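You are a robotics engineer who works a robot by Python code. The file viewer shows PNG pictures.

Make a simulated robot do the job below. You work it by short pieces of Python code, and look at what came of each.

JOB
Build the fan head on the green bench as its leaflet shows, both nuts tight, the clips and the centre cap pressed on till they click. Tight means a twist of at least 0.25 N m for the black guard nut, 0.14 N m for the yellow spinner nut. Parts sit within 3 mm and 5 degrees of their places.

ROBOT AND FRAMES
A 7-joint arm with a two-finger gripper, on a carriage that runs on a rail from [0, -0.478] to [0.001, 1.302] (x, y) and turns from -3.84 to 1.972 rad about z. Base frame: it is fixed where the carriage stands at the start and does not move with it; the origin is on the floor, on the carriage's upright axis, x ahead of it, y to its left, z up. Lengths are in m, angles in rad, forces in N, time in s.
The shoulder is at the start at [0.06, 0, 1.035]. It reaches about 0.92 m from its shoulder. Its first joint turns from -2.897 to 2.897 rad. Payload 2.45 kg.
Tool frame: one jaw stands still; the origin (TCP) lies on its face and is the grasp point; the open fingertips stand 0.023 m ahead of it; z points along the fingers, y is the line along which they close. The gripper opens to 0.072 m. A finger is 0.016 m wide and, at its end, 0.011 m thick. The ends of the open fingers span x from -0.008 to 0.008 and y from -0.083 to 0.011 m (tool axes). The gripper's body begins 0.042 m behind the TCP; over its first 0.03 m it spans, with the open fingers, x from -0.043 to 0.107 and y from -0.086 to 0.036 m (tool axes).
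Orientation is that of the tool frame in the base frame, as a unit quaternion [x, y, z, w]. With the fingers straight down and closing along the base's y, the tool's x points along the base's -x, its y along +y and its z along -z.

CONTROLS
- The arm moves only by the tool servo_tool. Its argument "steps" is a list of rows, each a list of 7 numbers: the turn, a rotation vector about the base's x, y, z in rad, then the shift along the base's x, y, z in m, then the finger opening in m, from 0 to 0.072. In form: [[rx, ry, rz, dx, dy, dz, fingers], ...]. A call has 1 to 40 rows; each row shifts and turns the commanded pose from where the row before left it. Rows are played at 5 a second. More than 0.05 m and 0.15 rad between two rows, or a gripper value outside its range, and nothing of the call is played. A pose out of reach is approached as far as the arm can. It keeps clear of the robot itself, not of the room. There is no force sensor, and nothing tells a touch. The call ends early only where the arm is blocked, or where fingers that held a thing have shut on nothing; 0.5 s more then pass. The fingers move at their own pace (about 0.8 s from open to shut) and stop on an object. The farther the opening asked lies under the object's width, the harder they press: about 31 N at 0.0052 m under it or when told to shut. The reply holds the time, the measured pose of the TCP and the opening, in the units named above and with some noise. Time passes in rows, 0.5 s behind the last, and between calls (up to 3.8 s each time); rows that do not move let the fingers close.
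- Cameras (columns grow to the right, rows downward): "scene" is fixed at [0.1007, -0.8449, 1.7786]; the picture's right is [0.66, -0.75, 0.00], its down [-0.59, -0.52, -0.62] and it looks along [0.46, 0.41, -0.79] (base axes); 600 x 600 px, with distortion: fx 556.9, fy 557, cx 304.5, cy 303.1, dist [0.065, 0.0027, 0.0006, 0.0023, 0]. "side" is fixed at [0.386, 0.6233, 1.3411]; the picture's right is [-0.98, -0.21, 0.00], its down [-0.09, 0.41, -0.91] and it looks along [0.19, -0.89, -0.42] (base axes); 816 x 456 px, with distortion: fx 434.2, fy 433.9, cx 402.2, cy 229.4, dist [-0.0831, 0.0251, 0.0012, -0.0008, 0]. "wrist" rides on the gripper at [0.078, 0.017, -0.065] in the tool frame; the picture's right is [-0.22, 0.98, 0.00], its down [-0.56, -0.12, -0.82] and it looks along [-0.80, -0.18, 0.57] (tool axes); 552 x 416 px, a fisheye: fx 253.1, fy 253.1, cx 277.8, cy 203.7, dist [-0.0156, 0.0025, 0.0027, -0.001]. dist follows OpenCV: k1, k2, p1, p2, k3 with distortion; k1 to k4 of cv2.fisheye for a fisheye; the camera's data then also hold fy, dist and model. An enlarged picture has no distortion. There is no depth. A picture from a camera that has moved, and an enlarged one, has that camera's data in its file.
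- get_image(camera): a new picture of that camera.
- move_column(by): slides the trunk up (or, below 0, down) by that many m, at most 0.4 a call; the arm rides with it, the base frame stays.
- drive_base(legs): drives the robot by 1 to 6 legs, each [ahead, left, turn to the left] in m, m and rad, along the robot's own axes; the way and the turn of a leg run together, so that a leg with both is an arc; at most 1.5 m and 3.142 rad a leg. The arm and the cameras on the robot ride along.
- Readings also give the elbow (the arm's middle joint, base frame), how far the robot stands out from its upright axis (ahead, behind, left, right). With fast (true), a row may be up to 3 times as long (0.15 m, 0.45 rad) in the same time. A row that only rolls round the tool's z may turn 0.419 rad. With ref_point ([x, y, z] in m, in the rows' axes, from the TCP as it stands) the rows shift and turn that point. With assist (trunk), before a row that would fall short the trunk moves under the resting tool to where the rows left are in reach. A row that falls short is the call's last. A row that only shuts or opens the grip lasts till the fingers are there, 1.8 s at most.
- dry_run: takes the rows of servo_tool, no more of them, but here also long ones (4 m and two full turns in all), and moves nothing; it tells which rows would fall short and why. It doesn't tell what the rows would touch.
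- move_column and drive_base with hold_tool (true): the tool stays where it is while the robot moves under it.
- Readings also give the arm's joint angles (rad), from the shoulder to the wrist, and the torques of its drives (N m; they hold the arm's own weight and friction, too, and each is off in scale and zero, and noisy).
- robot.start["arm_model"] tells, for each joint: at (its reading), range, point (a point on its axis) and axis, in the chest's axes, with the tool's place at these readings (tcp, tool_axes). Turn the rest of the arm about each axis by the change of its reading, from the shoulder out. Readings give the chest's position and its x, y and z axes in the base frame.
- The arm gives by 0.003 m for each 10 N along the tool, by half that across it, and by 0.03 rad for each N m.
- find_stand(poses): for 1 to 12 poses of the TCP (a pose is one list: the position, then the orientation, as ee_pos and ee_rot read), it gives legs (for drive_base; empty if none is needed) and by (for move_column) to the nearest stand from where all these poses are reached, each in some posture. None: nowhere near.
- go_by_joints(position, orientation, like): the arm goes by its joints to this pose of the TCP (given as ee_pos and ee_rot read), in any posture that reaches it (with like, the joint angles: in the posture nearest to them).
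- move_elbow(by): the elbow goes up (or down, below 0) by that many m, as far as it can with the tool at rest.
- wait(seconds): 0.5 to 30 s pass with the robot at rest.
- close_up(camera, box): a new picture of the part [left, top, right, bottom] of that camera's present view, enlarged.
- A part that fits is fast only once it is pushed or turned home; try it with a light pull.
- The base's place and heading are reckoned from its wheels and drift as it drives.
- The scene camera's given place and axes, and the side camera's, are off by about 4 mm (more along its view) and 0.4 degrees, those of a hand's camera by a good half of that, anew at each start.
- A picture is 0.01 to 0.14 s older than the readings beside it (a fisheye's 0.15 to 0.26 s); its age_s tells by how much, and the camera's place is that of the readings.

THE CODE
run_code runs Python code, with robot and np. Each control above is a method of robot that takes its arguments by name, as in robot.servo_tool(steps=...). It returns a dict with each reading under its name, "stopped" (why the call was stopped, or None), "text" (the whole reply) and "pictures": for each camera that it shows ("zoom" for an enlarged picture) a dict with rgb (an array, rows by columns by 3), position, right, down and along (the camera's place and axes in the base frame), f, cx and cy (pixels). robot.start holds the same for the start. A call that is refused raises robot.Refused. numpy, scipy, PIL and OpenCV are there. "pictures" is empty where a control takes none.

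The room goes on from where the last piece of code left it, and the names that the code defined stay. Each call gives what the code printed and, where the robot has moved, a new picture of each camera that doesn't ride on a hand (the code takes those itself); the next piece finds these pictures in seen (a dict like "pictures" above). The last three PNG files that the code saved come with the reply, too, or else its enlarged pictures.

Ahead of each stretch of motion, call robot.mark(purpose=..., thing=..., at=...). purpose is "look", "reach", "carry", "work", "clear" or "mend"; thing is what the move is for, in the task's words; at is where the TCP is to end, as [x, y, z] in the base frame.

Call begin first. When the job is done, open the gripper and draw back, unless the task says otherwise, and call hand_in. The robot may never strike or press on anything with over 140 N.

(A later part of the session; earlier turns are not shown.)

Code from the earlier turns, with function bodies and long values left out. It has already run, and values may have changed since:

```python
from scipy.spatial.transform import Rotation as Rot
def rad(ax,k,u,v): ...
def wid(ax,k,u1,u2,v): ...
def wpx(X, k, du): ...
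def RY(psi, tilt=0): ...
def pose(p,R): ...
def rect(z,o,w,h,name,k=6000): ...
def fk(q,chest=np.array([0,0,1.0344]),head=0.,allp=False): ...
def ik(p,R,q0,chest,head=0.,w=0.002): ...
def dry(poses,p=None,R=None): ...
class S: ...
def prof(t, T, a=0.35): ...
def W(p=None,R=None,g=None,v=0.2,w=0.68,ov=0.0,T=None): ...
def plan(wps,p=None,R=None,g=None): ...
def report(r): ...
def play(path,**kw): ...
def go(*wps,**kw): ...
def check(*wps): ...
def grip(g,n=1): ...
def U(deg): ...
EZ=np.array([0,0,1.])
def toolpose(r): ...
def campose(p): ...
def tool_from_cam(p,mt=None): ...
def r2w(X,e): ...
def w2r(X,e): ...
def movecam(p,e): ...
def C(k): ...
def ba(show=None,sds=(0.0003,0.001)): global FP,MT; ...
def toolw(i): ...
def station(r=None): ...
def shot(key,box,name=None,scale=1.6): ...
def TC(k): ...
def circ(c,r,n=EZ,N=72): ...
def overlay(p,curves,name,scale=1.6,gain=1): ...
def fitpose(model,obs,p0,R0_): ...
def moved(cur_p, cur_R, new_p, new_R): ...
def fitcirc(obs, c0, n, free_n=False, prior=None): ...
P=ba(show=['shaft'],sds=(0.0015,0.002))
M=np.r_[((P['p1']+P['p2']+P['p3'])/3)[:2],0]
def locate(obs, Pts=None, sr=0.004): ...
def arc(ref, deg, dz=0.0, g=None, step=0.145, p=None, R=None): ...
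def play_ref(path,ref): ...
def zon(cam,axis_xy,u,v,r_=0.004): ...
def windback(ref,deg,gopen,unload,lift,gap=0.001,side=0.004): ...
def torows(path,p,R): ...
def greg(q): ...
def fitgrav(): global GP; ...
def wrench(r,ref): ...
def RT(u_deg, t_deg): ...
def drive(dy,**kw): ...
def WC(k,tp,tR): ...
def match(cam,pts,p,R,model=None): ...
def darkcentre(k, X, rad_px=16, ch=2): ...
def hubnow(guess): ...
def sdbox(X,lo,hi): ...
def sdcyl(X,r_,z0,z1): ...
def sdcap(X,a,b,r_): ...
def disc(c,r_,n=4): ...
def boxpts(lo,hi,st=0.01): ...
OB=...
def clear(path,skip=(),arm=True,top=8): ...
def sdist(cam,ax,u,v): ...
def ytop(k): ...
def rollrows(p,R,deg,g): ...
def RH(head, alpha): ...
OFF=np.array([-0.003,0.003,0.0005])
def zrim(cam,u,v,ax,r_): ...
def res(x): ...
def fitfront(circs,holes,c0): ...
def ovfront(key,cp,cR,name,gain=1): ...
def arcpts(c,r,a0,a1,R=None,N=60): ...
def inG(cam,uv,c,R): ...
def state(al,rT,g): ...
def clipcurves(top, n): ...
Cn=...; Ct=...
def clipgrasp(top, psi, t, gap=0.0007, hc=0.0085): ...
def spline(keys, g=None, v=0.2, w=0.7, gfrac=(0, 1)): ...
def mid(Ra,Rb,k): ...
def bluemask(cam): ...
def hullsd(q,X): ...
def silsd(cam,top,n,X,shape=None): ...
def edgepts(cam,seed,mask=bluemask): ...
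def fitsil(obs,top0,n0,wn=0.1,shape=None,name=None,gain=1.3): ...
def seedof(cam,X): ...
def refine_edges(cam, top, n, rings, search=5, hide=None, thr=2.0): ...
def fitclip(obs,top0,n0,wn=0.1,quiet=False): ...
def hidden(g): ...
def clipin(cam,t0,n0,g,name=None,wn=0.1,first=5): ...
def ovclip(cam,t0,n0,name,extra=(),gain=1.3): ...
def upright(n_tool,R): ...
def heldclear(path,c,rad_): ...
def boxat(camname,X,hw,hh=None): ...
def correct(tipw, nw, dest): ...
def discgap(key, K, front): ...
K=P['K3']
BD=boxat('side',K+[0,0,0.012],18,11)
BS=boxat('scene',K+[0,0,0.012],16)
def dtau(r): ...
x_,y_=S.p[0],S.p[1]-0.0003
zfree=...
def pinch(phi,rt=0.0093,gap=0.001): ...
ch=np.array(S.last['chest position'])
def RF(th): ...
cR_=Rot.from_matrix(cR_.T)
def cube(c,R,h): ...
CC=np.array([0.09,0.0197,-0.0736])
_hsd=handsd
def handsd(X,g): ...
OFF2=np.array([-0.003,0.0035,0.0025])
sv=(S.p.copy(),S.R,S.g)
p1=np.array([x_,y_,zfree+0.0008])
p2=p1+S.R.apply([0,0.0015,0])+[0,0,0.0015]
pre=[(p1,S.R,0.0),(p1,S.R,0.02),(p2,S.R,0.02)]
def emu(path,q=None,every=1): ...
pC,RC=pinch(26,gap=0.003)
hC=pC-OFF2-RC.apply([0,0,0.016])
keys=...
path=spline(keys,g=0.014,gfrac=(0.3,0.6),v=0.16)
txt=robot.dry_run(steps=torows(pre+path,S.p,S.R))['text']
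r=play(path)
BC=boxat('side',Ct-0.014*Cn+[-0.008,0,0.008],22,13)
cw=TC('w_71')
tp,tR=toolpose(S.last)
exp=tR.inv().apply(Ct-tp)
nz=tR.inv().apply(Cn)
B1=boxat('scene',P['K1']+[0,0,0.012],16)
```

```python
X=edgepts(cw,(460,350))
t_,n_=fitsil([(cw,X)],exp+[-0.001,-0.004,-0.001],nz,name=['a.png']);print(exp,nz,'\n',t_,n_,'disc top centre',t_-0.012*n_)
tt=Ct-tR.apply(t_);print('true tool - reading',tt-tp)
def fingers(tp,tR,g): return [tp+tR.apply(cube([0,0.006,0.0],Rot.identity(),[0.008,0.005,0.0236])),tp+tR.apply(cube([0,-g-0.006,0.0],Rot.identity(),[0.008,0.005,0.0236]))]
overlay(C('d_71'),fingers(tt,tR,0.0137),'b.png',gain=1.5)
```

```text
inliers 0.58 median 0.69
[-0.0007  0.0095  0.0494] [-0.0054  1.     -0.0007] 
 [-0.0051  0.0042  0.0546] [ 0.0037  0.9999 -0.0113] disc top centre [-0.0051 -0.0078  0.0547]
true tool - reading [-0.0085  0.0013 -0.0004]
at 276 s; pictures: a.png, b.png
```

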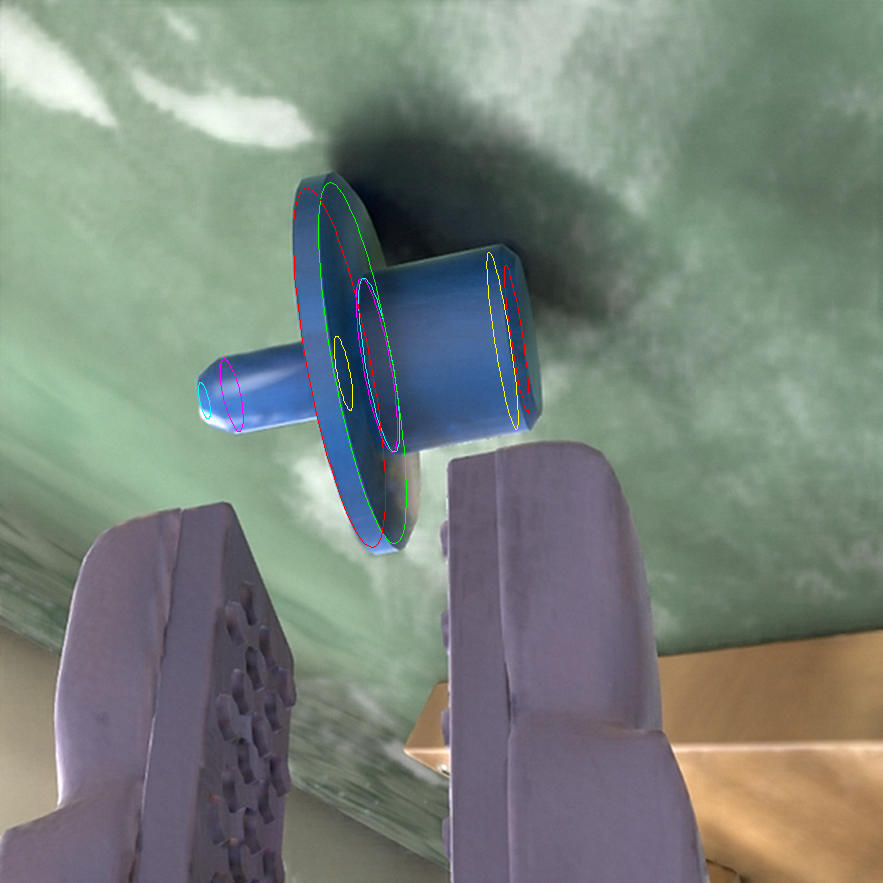

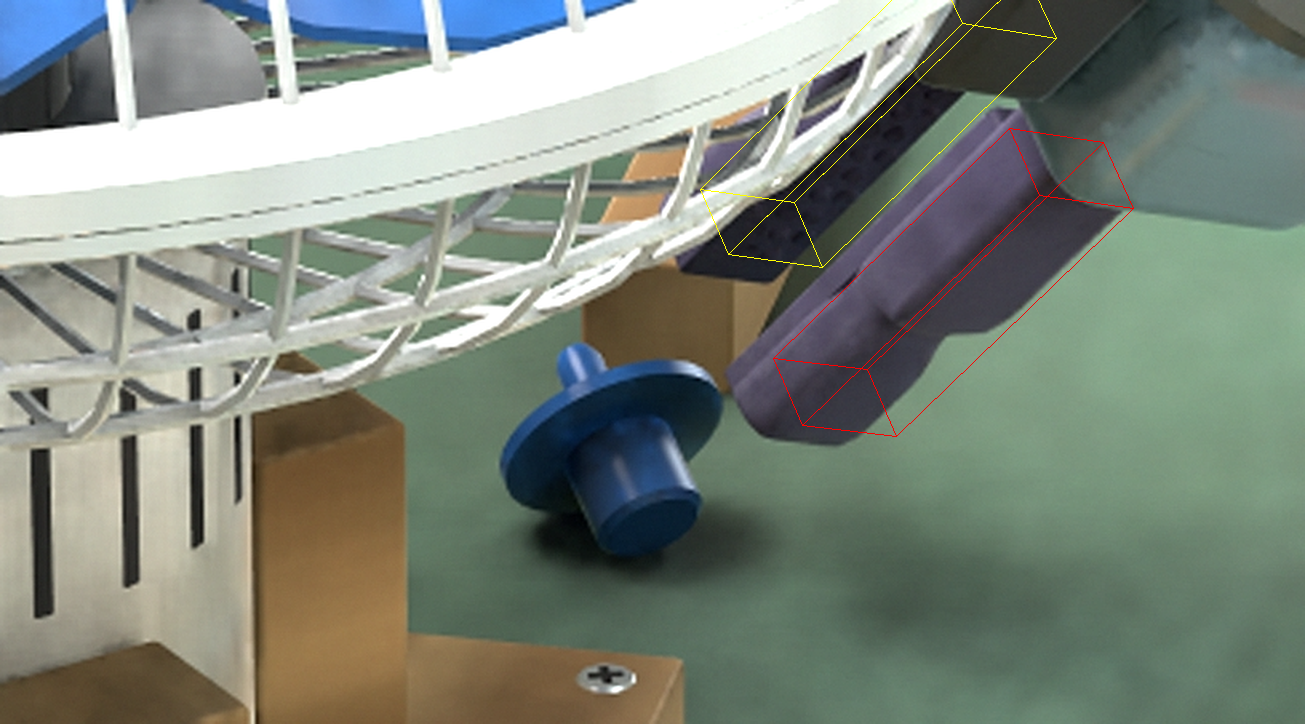

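```python
t_,n_=fitclip([(cw,0.015,0.0145,[(305,177),(374,555),(294,230),(303,343),(316,420),(345,510)]),(cw,0.013,0.0145,[(333,173),(398,550),(321,240)]),(cw,0.0012,0.007,[(501,245),(530,431)]),(cw,0,0,[(530,336)]),(cw,0.0275,0,[(204,400)])],exp+[-0.001,-0.004,0],nz);print(t_,n_,'disc top centre',t_-0.012*n_)
tt=Ct-tR.apply(t_);print('true tool - reading',tt-tp)
ovclip(cw,t_,n_,'a.png');overlay(C('d_71'),fingers(tt,tR,0.0137),'b.png',gain=1.5)
```

```text
n 15 median 0.31 inl 0.87
[-0.0013  0.0057  0.0489] [ 0.013   0.9994 -0.0319] disc top centre [-0.0015 -0.0063  0.0493]
true tool - reading [-0.002   0.0021 -0.0025]
at 276 s; pictures: a.png, b.png
```

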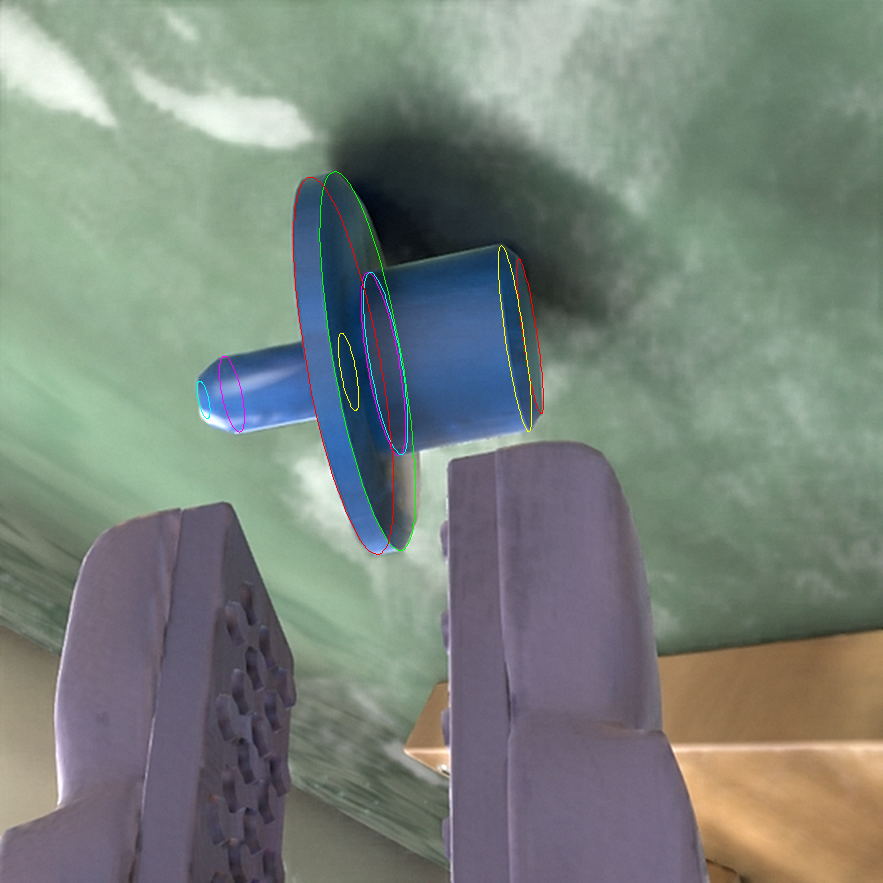

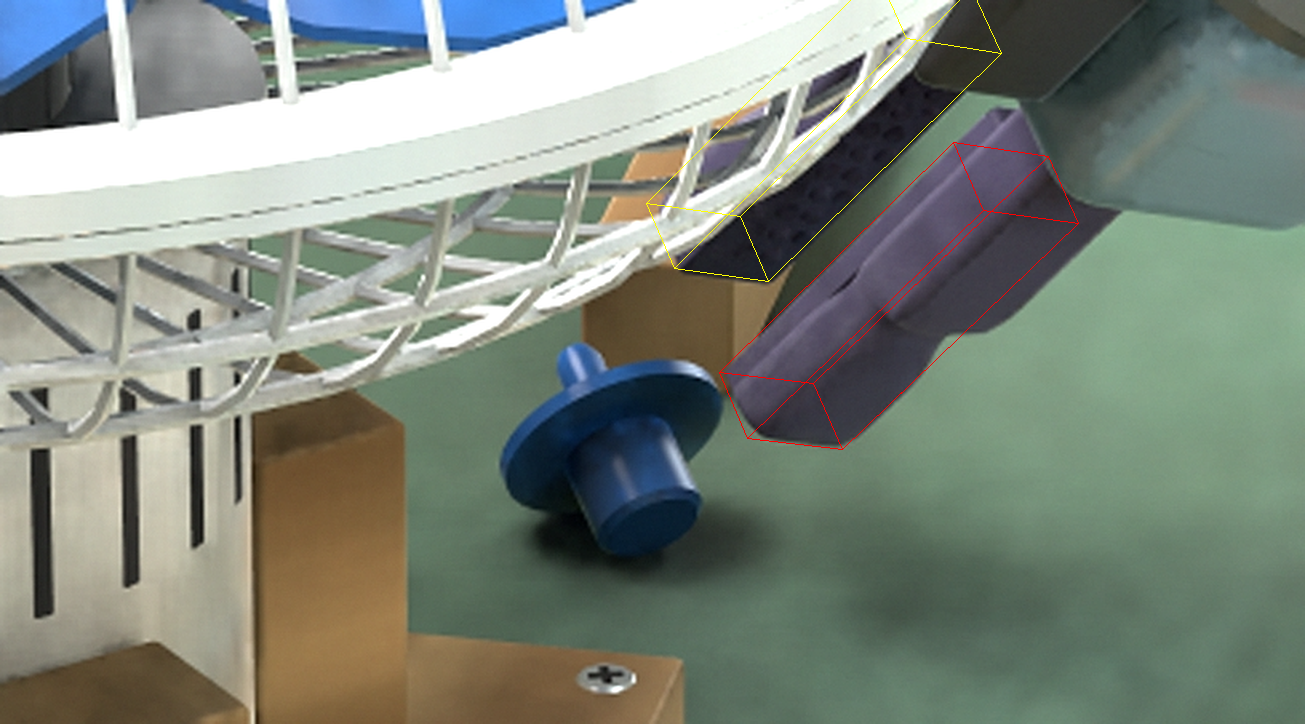

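```python
D0=np.array([-0.0016,-0.0063,0.0496]);DT=np.array([0,-0.002,0.0236+0.0098]);ref=S.last
r=go(W(S.p+S.R.apply(D0-DT),v=0.03));dtau(r)
station();shot('d_72',BC,'b.png');shot('w_72',[220,70,340,190]);cw=TC('w_72');ovclip(cw,DT+0.012*n_,n_,'a.png')
```

```text
t 277.8 stopped None pos [0.6014, -0.488, 0.8352] err mm [-1.6  2.6  2.2] mrad [-9.5  8.2 -2.3] grip 0.0137
   q [0.429, 0.848, 0.213, 2.068, 0.326, -0.548, -1.152] tau [0.06, -16.07, 1.79, -4.12, -0.22, -1.11, -0.09]
dtau [-0.13 -0.15 -0.33 -0.29  0.02 -0.08  0.03]
at 278 s; pictures: scene, side, b.png, a.png
```

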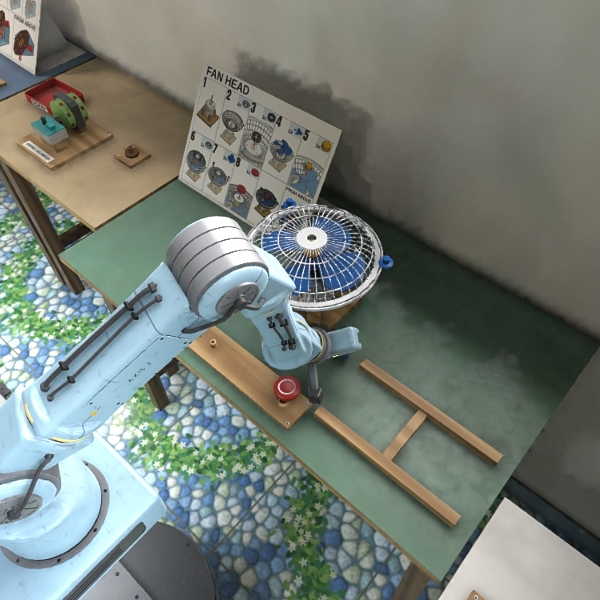

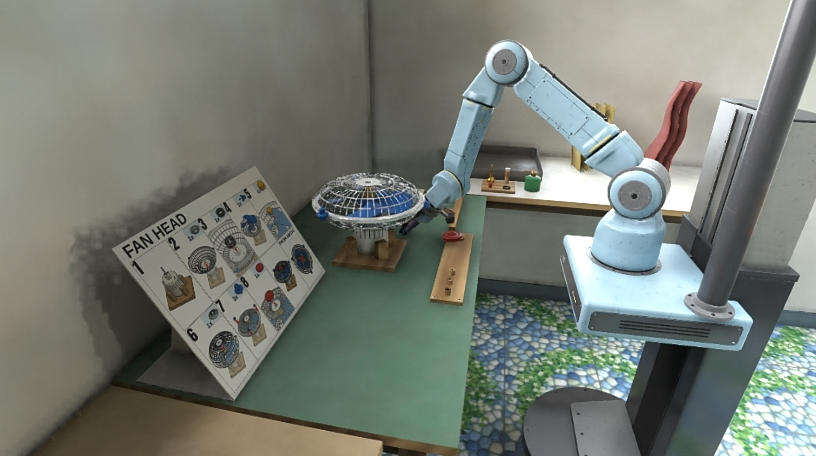

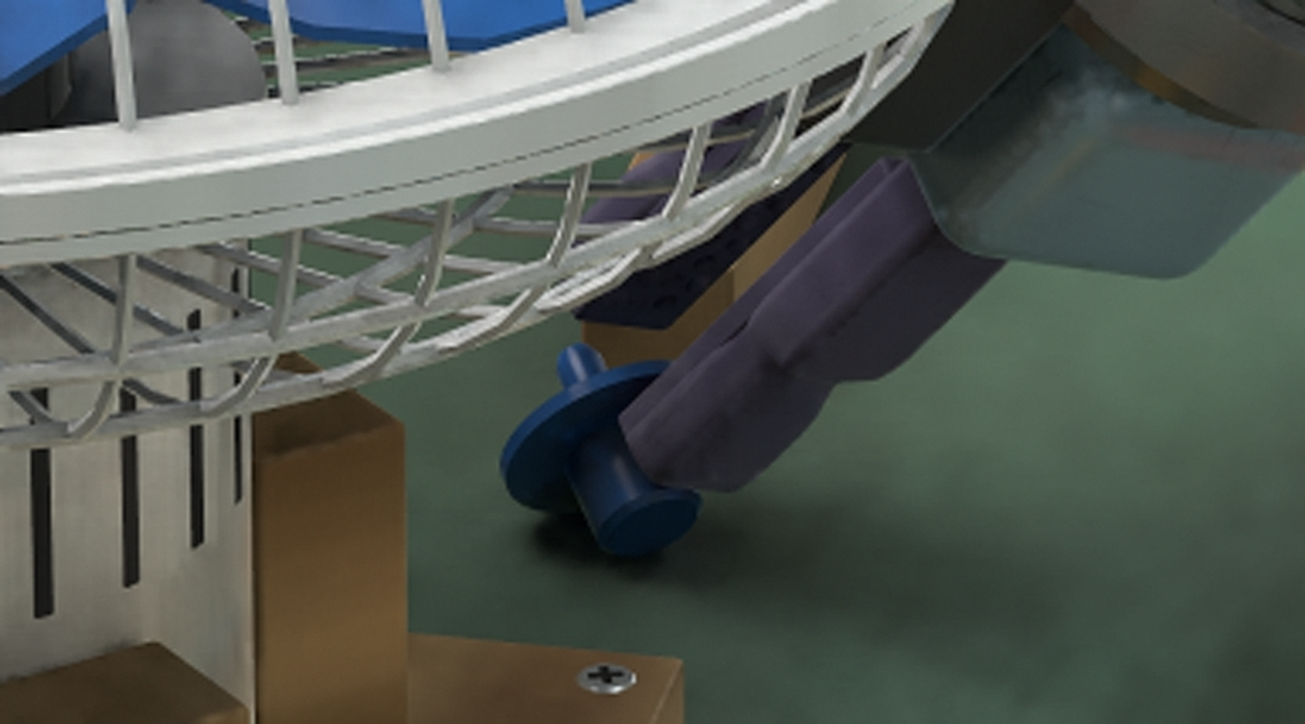

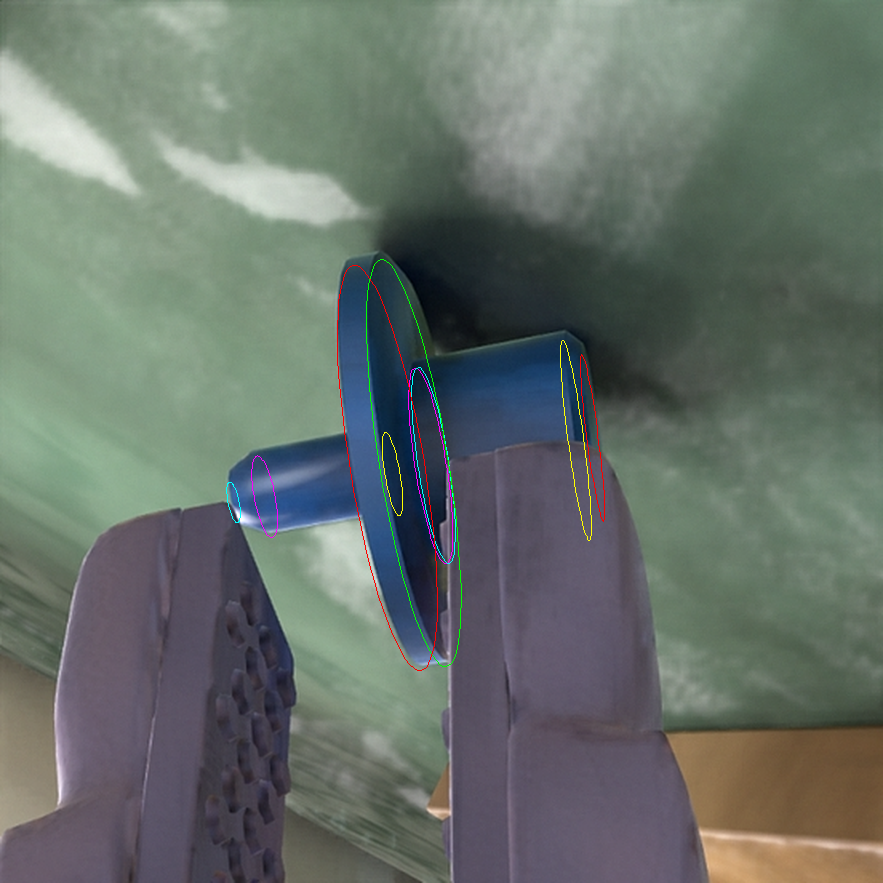

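```python
t_,n_=fitclip([(cw,0.015,0.0145,[(350,259),(421,668),(336,320),(343,436),(357,516),(388,615)]),(cw,0.013,0.0145,[(381,251),(444,665)]),(cw,0.0012,0.007,[(565,331)]),(cw,0.0275,0,[(234,496)])],DT+0.012*n_,n_,wn=5);print(t_,n_,'disc top centre',t_-0.012*n_)
tt=Ct-tR.apply(t_);overlay(C('d_72'),fingers(tt,tR,0.0137),'b.png',gain=1.8);ovclip(cw,t_,n_,'a.png')
```

```text
n 11 median 0.1 inl 0.82
[0.0016 0.0104 0.0317] [ 0.0213  0.9986 -0.0493] disc top centre [ 0.0013 -0.0015  0.0323]
at 278 s; pictures: b.png, a.png
```

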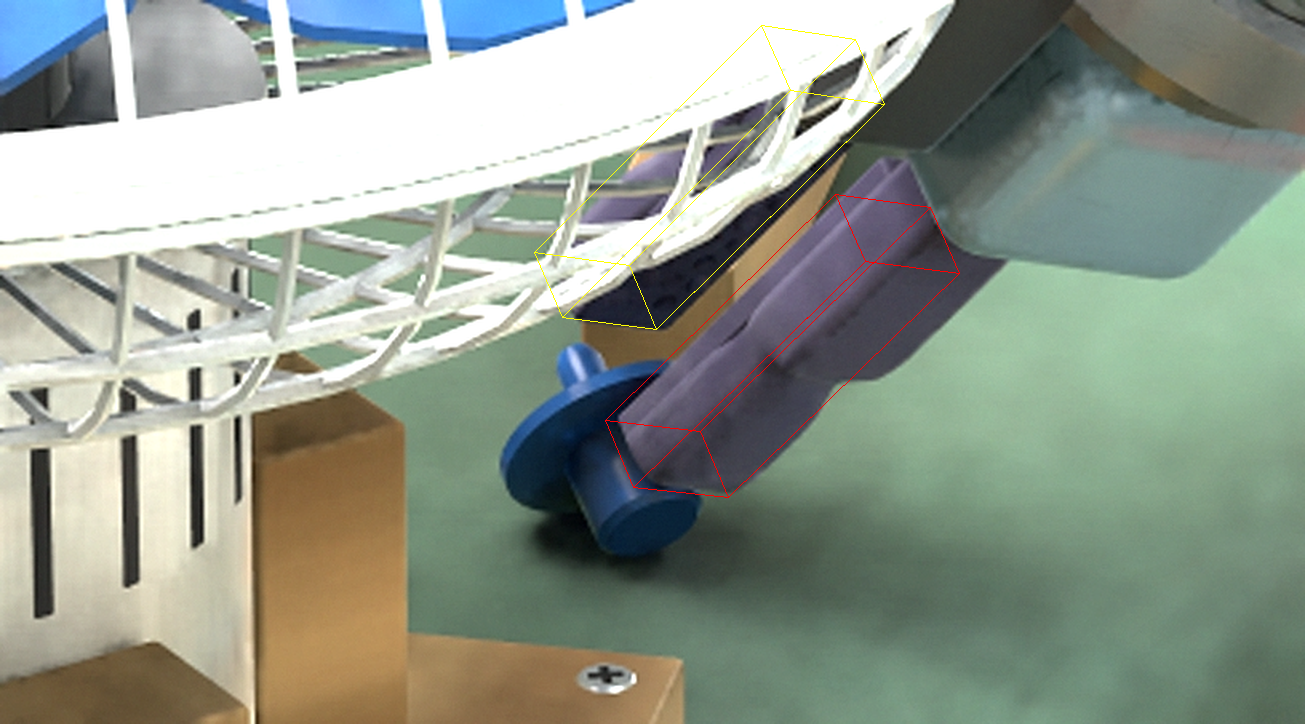

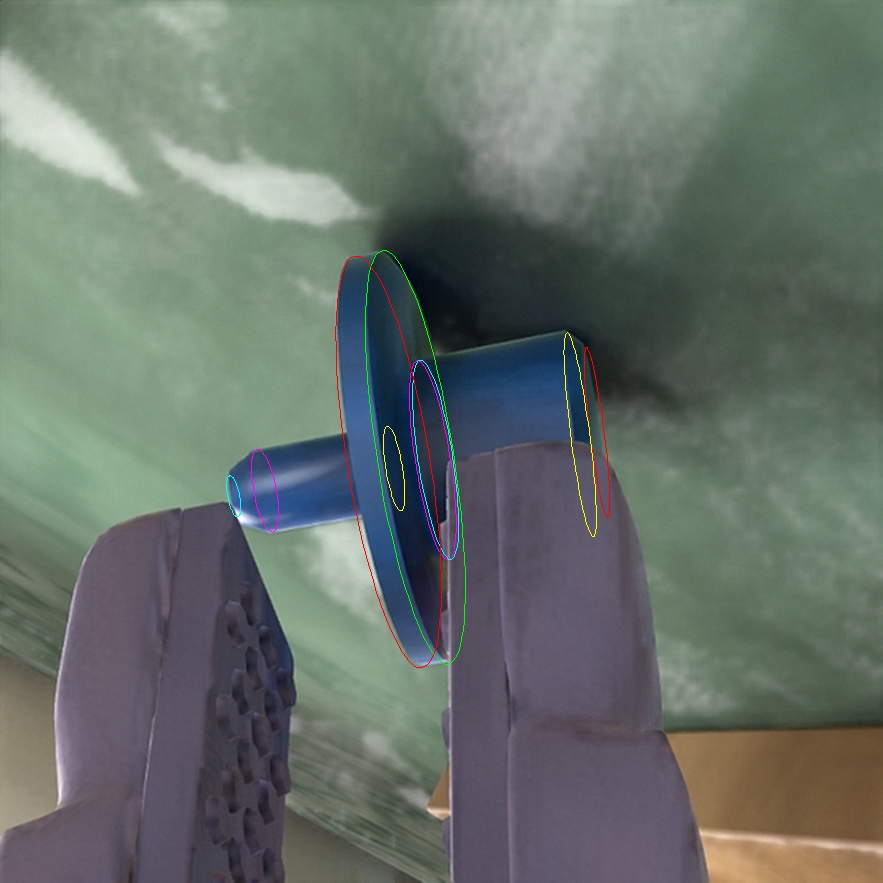

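```python
p_=S.p+S.R.apply([0.0002,-0.0017,0.0004])
r=play([(p_,S.R,0.014),(p_,S.R,0.014),(p_,S.R,0.0)]);dtau(r)
station();shot('d_73',BC,'b.png');shot('w_73',[220,70,340,190]);cw=TC('w_73');ovclip(cw,np.array([0,0.0122,0.033]),np.array([0,1.,0]),'a.png')
```

```text
t 278.9 stopped None pos [0.6013, -0.4881, 0.8358] err mm [-2.7  3.9  2.3] mrad [-8.8  6.4 -1.9] grip 0.0029
   q [0.431, 0.848, 0.213, 2.063, 0.323, -0.541, -1.155] tau [-0.18, -15.98, 1.55, -4.11, -0.2, -0.99, -0.16]
dtau [-0.37 -0.06 -0.57 -0.28  0.04  0.04 -0.04]
at 279 s; pictures: scene, side, b.png, a.png
```

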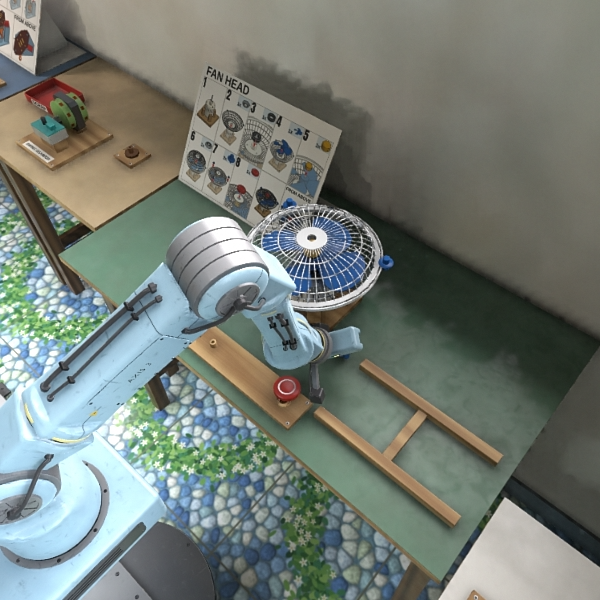

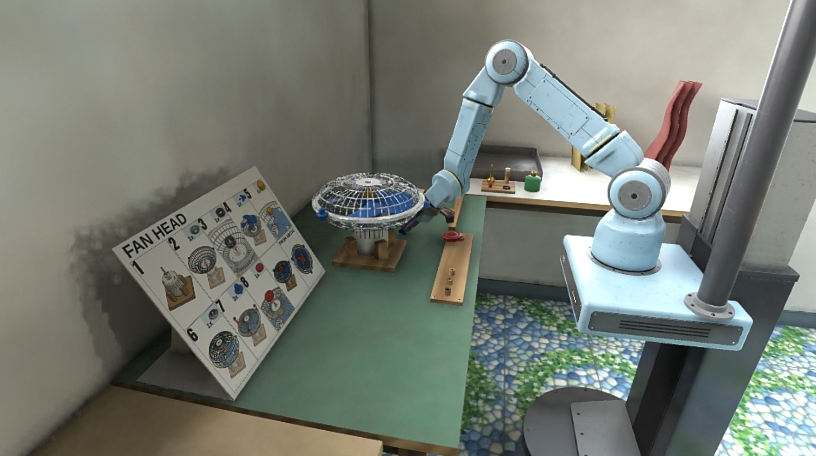

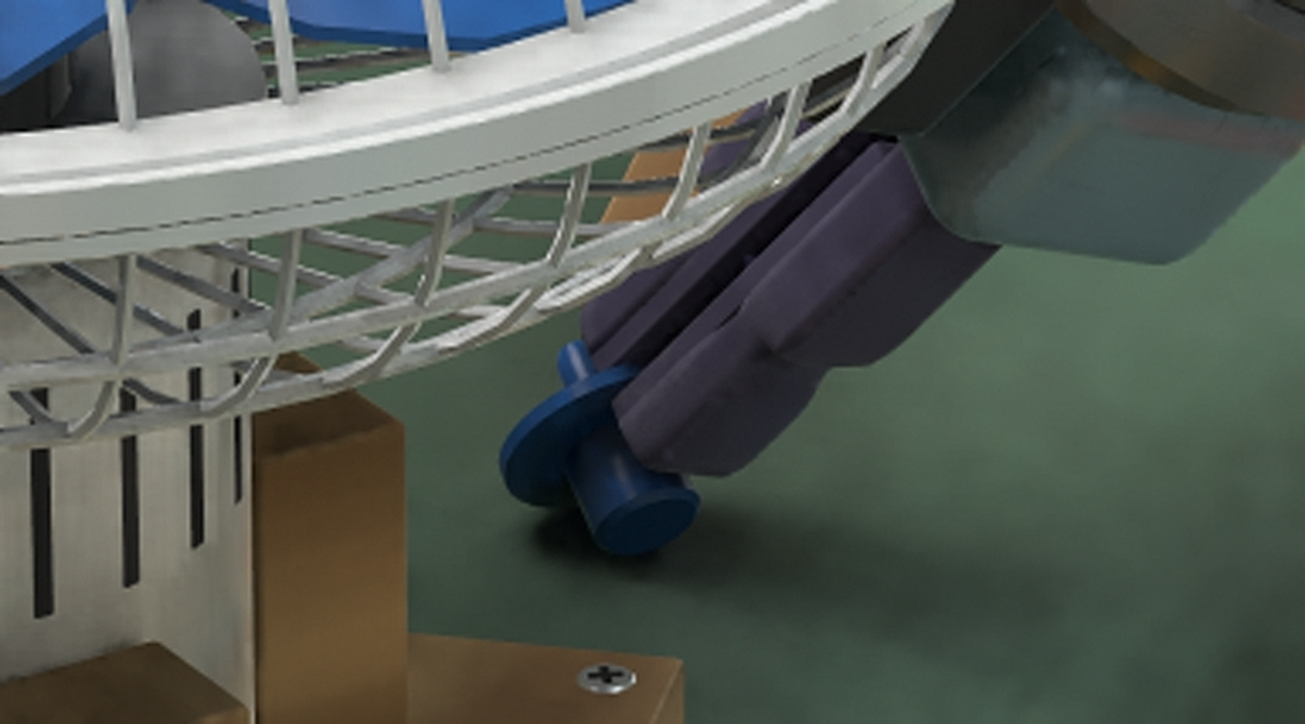

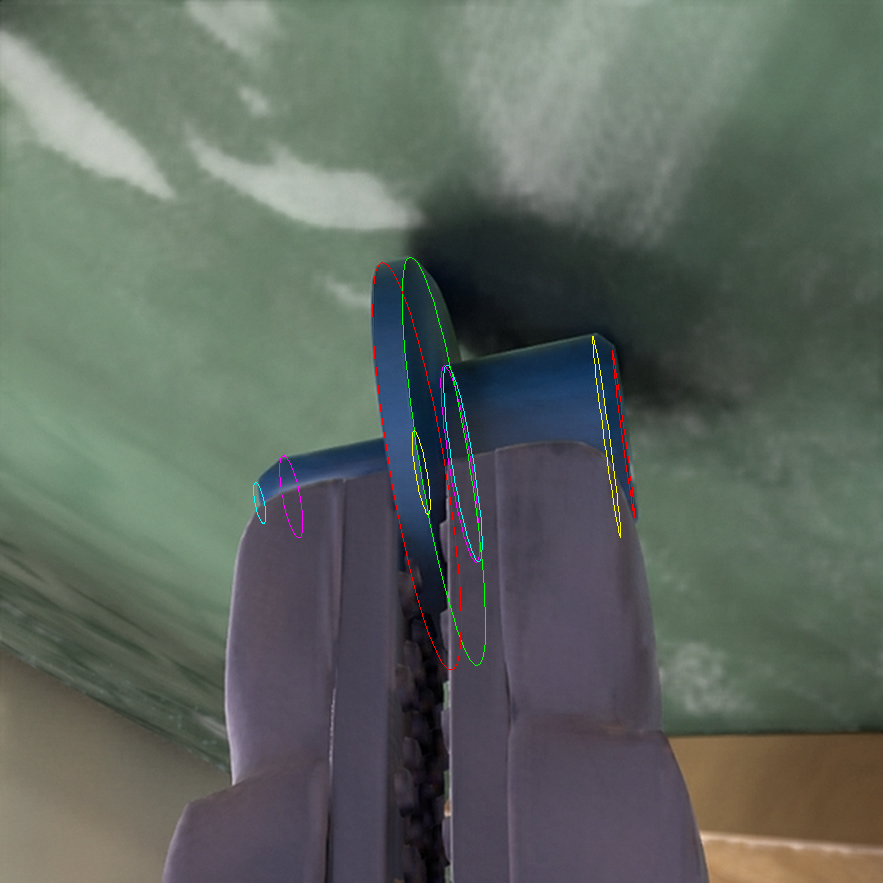

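```python
CT,CN=np.array([0,0.0122,0.033]),np.array([0,1.,0]);K=P['K2'];OB.pop('clipC',None)
RK=RF(36);pK=K+0.0153*EZ-RK.apply(CT);OFF3=np.array([-0.004,0.004,0.0]);hK=pK-OFF3+[0,0,0.02]
keys=[(S.p-S.R.apply([0,0,0.035])+0.014*U(245)+[0,0,0.015],S.R),(M+0.225*U(236)+[0,0,0.935],mid(S.R,RK,0.22)),(M+0.215*U(217)+[0,0,0.99],mid(S.R,RK,0.6)),(hK+[-0.008,-0.015,0.014],mid(S.R,RK,0.95)),(hK,RK)]
path=spline(keys,v=0.16);txt=robot.dry_run(steps=torows(path,S.p,S.R))['text'];print(len(path),txt)
clear(path);heldclear(path,CT-0.014*CN,0.0145);q_=emu(path,every=2)
```

```text
22 every row is in reach
clearances mm: [(('sock', 'M'), 11, 21), (('bench', 'F'), 11, 0), (('rim', 'M'), 13, 21), (('rim', 'wrist'), 15, 0), (('batten', 'cam'), 17, 0), (('bench', 'M'), 17, 0), (('rim', 'box'), 17, 1), (('rim', 'flange'), 20, 0)] q end [ 1.42  1.89  1.58  2.43  0.5  -0.51 -0.49]
held: [(0, 'bench', 0), (8, 'rim', 21), (8, 'sock', 21), (9, 'front', 21), (10, 'rim', 20), (10, 'sock', 20), (11, 'front', 20), (12, 'bench', 1), (18, 'sock', 19), (20, 'front', 19)]
0 [ 0.45  0.85  0.23  2.06  0.3  -0.54 -1.15] 0.0
2 [ 0.5   0.75  0.25  2.14  0.27 -0.52 -1.15] 0.0
4 [ 0.78  0.69  0.47  2.13  0.1  -0.28 -1.08] 0.0
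6 [ 1.07  0.74  0.75  2.09  0.03 -0.05 -1.06] 0.0
8 [ 1.27  0.8   0.96  2.09  0.07  0.1  -1.03] 0.0
10 [ 1.41  0.88  1.12  2.14  0.15  0.17 -0.98] 0.0
12 [ 1.49  0.99  1.25  2.2   0.26  0.16 -0.91] 0.0
14 [ 1.52  1.15  1.35  2.25  0.38  0.07 -0.82] 0.0
16 [ 1.52  1.37  1.45  2.33  0.48 -0.1  -0.71] 0.0
18 [ 1.48  1.65  1.55  2.41  0.52 -0.34 -0.57] 0.0
20 [ 1.42  1.87  1.58  2.43  0.49 -0.5  -0.48] 0.0
21 [ 1.42  1.88  1.58  2.43  0.49 -0.51 -0.48] 0.0
at 279 s; pictures: scene, side
```

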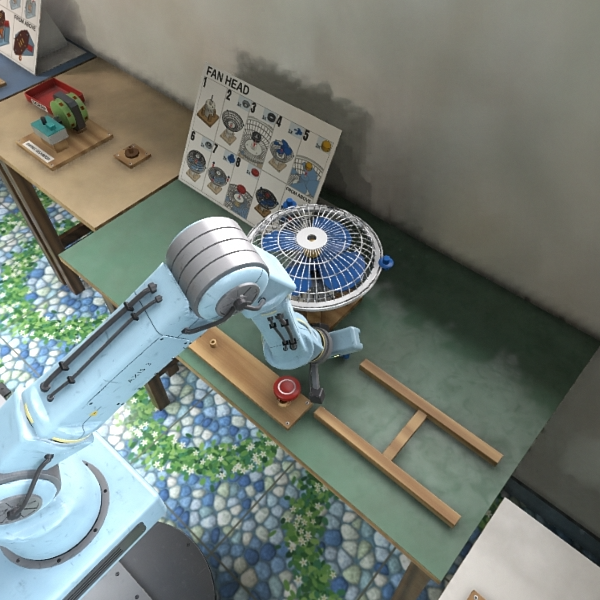

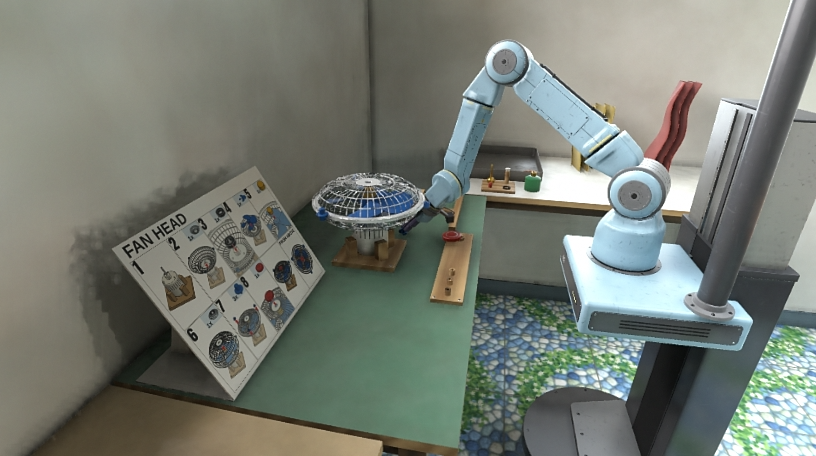

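```python
def swingtwist(Ra,Rb,ks,kt):
    za,zb=Ra.apply(EZ),Rb.apply(EZ);c=np.cross(za,zb);sw=c/np.linalg.norm(c)*np.arccos(za@zb);tw_=((Rot.from_rotvec(sw)*Ra).inv()*Rb).as_rotvec()
    return Rot.from_rotvec(ks*sw)*Ra*Rot.from_rotvec(kt*tw_)
import io,contextlib
cand={}
for th in (36,48):
  for nm,fr in (('pitch first',((0.45,0.03),(0.9,0.35),(1,0.93))),('even',((0.25,0.2),(0.65,0.6),(0.97,0.95))),('roll first',((0.05,0.4),(0.3,0.9),(0.93,1)))):
    RK=RF(th);pK=K+0.0153*EZ-RK.apply(CT);hK=pK-OFF3+[0,0,0.02]
    keys=[(S.p-S.R.apply([0,0,0.035])+0.014*U(245)+[0,0,0.015],S.R),(M+0.225*U(236)+[0,0,0.945],swingtwist(S.R,RK,*fr[0])),(M+0.215*U(217)+[0,0,0.99],swingtwist(S.R,RK,*fr[1])),(hK+[-0.008,-0.015,0.014],swingtwist(S.R,RK,*fr[2])),(hK,RK)]
    path=spline(keys,v=0.16);cand[th,nm]=(path,pK,RK)
    with contextlib.redirect_stdout(io.StringIO()): q_=emu(path,every=2)
    print(th,nm,len(path),np.round(q_,2),fk(q_,ch,0.0087,allp=True)[2][3])
```

```text
36 pitch first 25 [ 1.41  1.71  1.47  2.43  0.03 -0.47  0.03] [ 0.1648 -0.7401  0.9776]
36 even 23 [ 1.42  1.75  1.5   2.43  0.15 -0.47 -0.1 ] [ 0.1628 -0.7377  0.9608]
36 roll first 25 [ 1.41  1.7   1.46  2.43  0.02 -0.47  0.05] [ 0.1651 -0.7404  0.9799]
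48 pitch first 25 [ 1.43  1.69  1.48  2.3   0.15 -0.06 -0.27] [ 0.1595 -0.7422  0.9831]
48 even 22 [ 1.43  1.7   1.48  2.3   0.23 -0.06 -0.35] [ 0.1594 -0.7421  0.9817]
48 roll first 25 [ 1.43  1.69  1.48  2.3   0.13 -0.06 -0.25] [ 0.1596 -0.7423  0.9834]
at 279 s; pictures: none, as the robot has not moved
```

```python
path,pK,RK=cand[36,'even']
dr=robot.dry_run(steps=torows(path,S.p,S.R));print({k:v for k,v in dr.items() if k!='pictures'})
clear(path);heldclear(path,CT-0.014*CN,0.0145);q_=emu(path,every=4)
sv=(S.p.copy(),S.R,S.g);S.p,S.R=path[-1][:2]
p3,R3=clipgrasp(P['K3']+0.015*EZ,20,8,gap=0.002)
keys=[(S.p-S.R.apply([0,0,0.02])+[0,0,0.01],S.R),(M+0.21*U(215)+[0,0,1.03],mid(S.R,R3,0.4)),(M+0.18*U(265)+[0,0,1.045],mid(S.R,R3,0.8)),(p3+[0,0,0.025],R3)]
pth=spline(keys);S.p,S.R,S.g=sv
q_=emu(pth,q_,every=3)
```

```text
{'stopped': None, 'text': 'every row is in reach', 'every row is in reach': ''}
clearances mm: [(('sock', 'M'), 11, 22), (('bench', 'F'), 11, 0), (('rim', 'M'), 13, 22), (('rim', 'wrist'), 15, 0), (('batten', 'cam'), 17, 0), (('bench', 'M'), 17, 0), (('rim', 'box'), 17, 1), (('rim', 'flange'), 20, 0)] q end [ 1.42  1.76  1.5   2.43  0.16 -0.47 -0.12]
held: [(0, 'bench', 0), (8, 'rim', 22), (8, 'sock', 22), (9, 'front', 22), (10, 'rim', 21), (10, 'sock', 21), (11, 'front', 21), (12, 'bench', 1), (19, 'sock', 20), (20, 'front', 20)]
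0 [ 0.45  0.85  0.23  2.06  0.3  -0.54 -1.15] 0.0
4 [ 0.79  0.69  0.48  2.19  0.09 -0.47 -1.  ] 0.0
8 [ 1.3   0.83  0.98  2.23 -0.08 -0.37 -0.72] 0.0
12 [ 1.52  1.08  1.28  2.35 -0.03 -0.38 -0.5 ] 0.0
16 [ 1.53  1.39  1.42  2.41  0.06 -0.42 -0.31] 0.0
20 [ 1.44  1.69  1.51  2.45  0.15 -0.47 -0.12] 0.0
22 [ 1.42  1.75  1.5   2.43  0.15 -0.47 -0.1 ] 0.0
0 [ 1.42  1.75  1.5   2.44  0.15 -0.47 -0.1 ] 0.0
3 [ 1.53  1.43  1.49  2.36  0.15 -0.1  -0.17] 0.0
6 [ 1.52  1.07  1.39  2.16 -0.01  0.36 -0.28] 0.0
9 [ 1.33  0.87  1.22  1.85 -0.28  0.76 -0.4 ] 0.0
12 [ 0.92  0.89  0.95  1.34 -0.64  1.19 -0.55] 0.0
15 [ 0.53  1.    0.73  0.96 -0.94  1.45 -0.69] 0.0
17 [ 0.46  1.02  0.7   0.89 -0.99  1.49 -0.7 ] 0.0
at 279 s; pictures: scene, side
```

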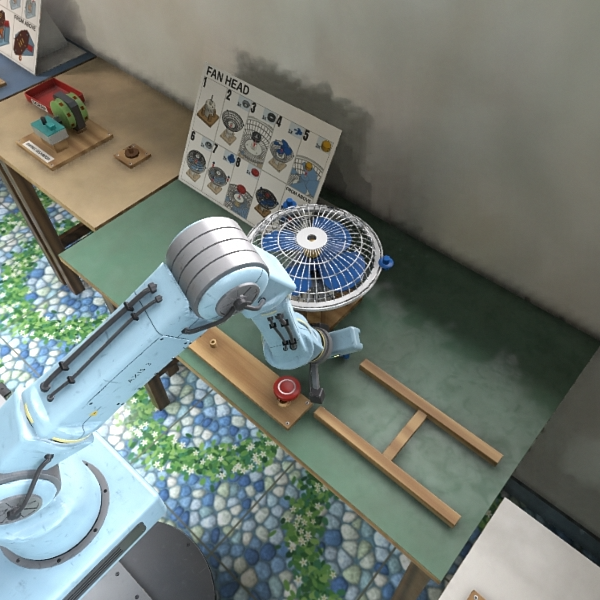

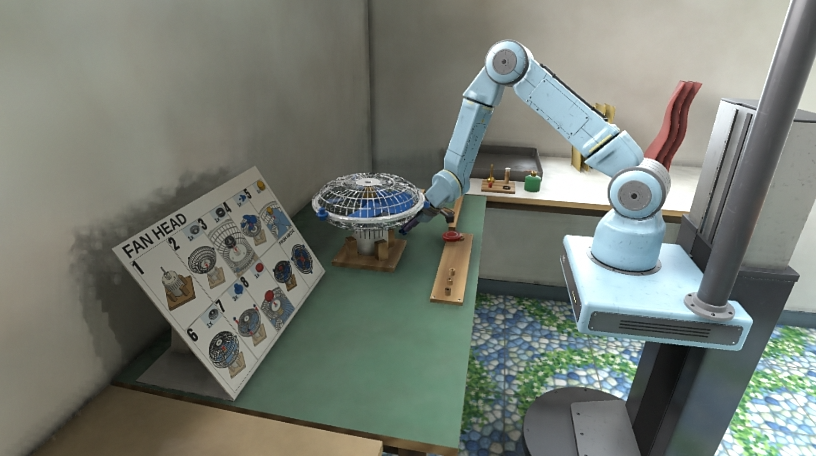

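```python
hK=pK-OFF3+[0,0,0.022];fr=((0.25,0.2),(0.65,0.6),(0.97,0.95))
keys=[(S.p-S.R.apply([0,0,0.035])+0.014*U(245)+[0,0,0.015],S.R),(M+0.225*U(236)+[0,0,0.945],swingtwist(S.R,RK,*fr[0])),(M+0.215*U(217)+[0,0,0.99],swingtwist(S.R,RK,*fr[1])),(hK+[-0.008,-0.015,0.012],swingtwist(S.R,RK,*fr[2])),(hK,RK)]
path=spline(keys,v=0.16);assert robot.dry_run(steps=torows(path,S.p,S.R))['text'].startswith('every row')
robot.mark(purpose='carry',thing='third clip',at=list(pK))
r=play(path)
station();BD=boxat('side',K+[-0.004,0,0.012],22,13);BS=boxat('scene',K+[0,0,0.012],20)
shot('w_74',[195,60,335,200],'a.png');shot('d_74',BD,'b.png');shot('s_74',BS,'c.png')
```

```text
t 284.0 stopped None pos [0.5069, -0.3711, 0.9871] err mm [-3.   3.   2.9] mrad [-5.1 -0.6  7. ] grip 0.0029
   q [1.412, 1.721, 1.491, 2.443, 0.112, -0.475, -0.047] tau [-0.16, -12.4, 8.88, 2.04, -0.37, -0.09, 0.0]
at 284 s; pictures: scene, side, a.png, b.png, c.png
```

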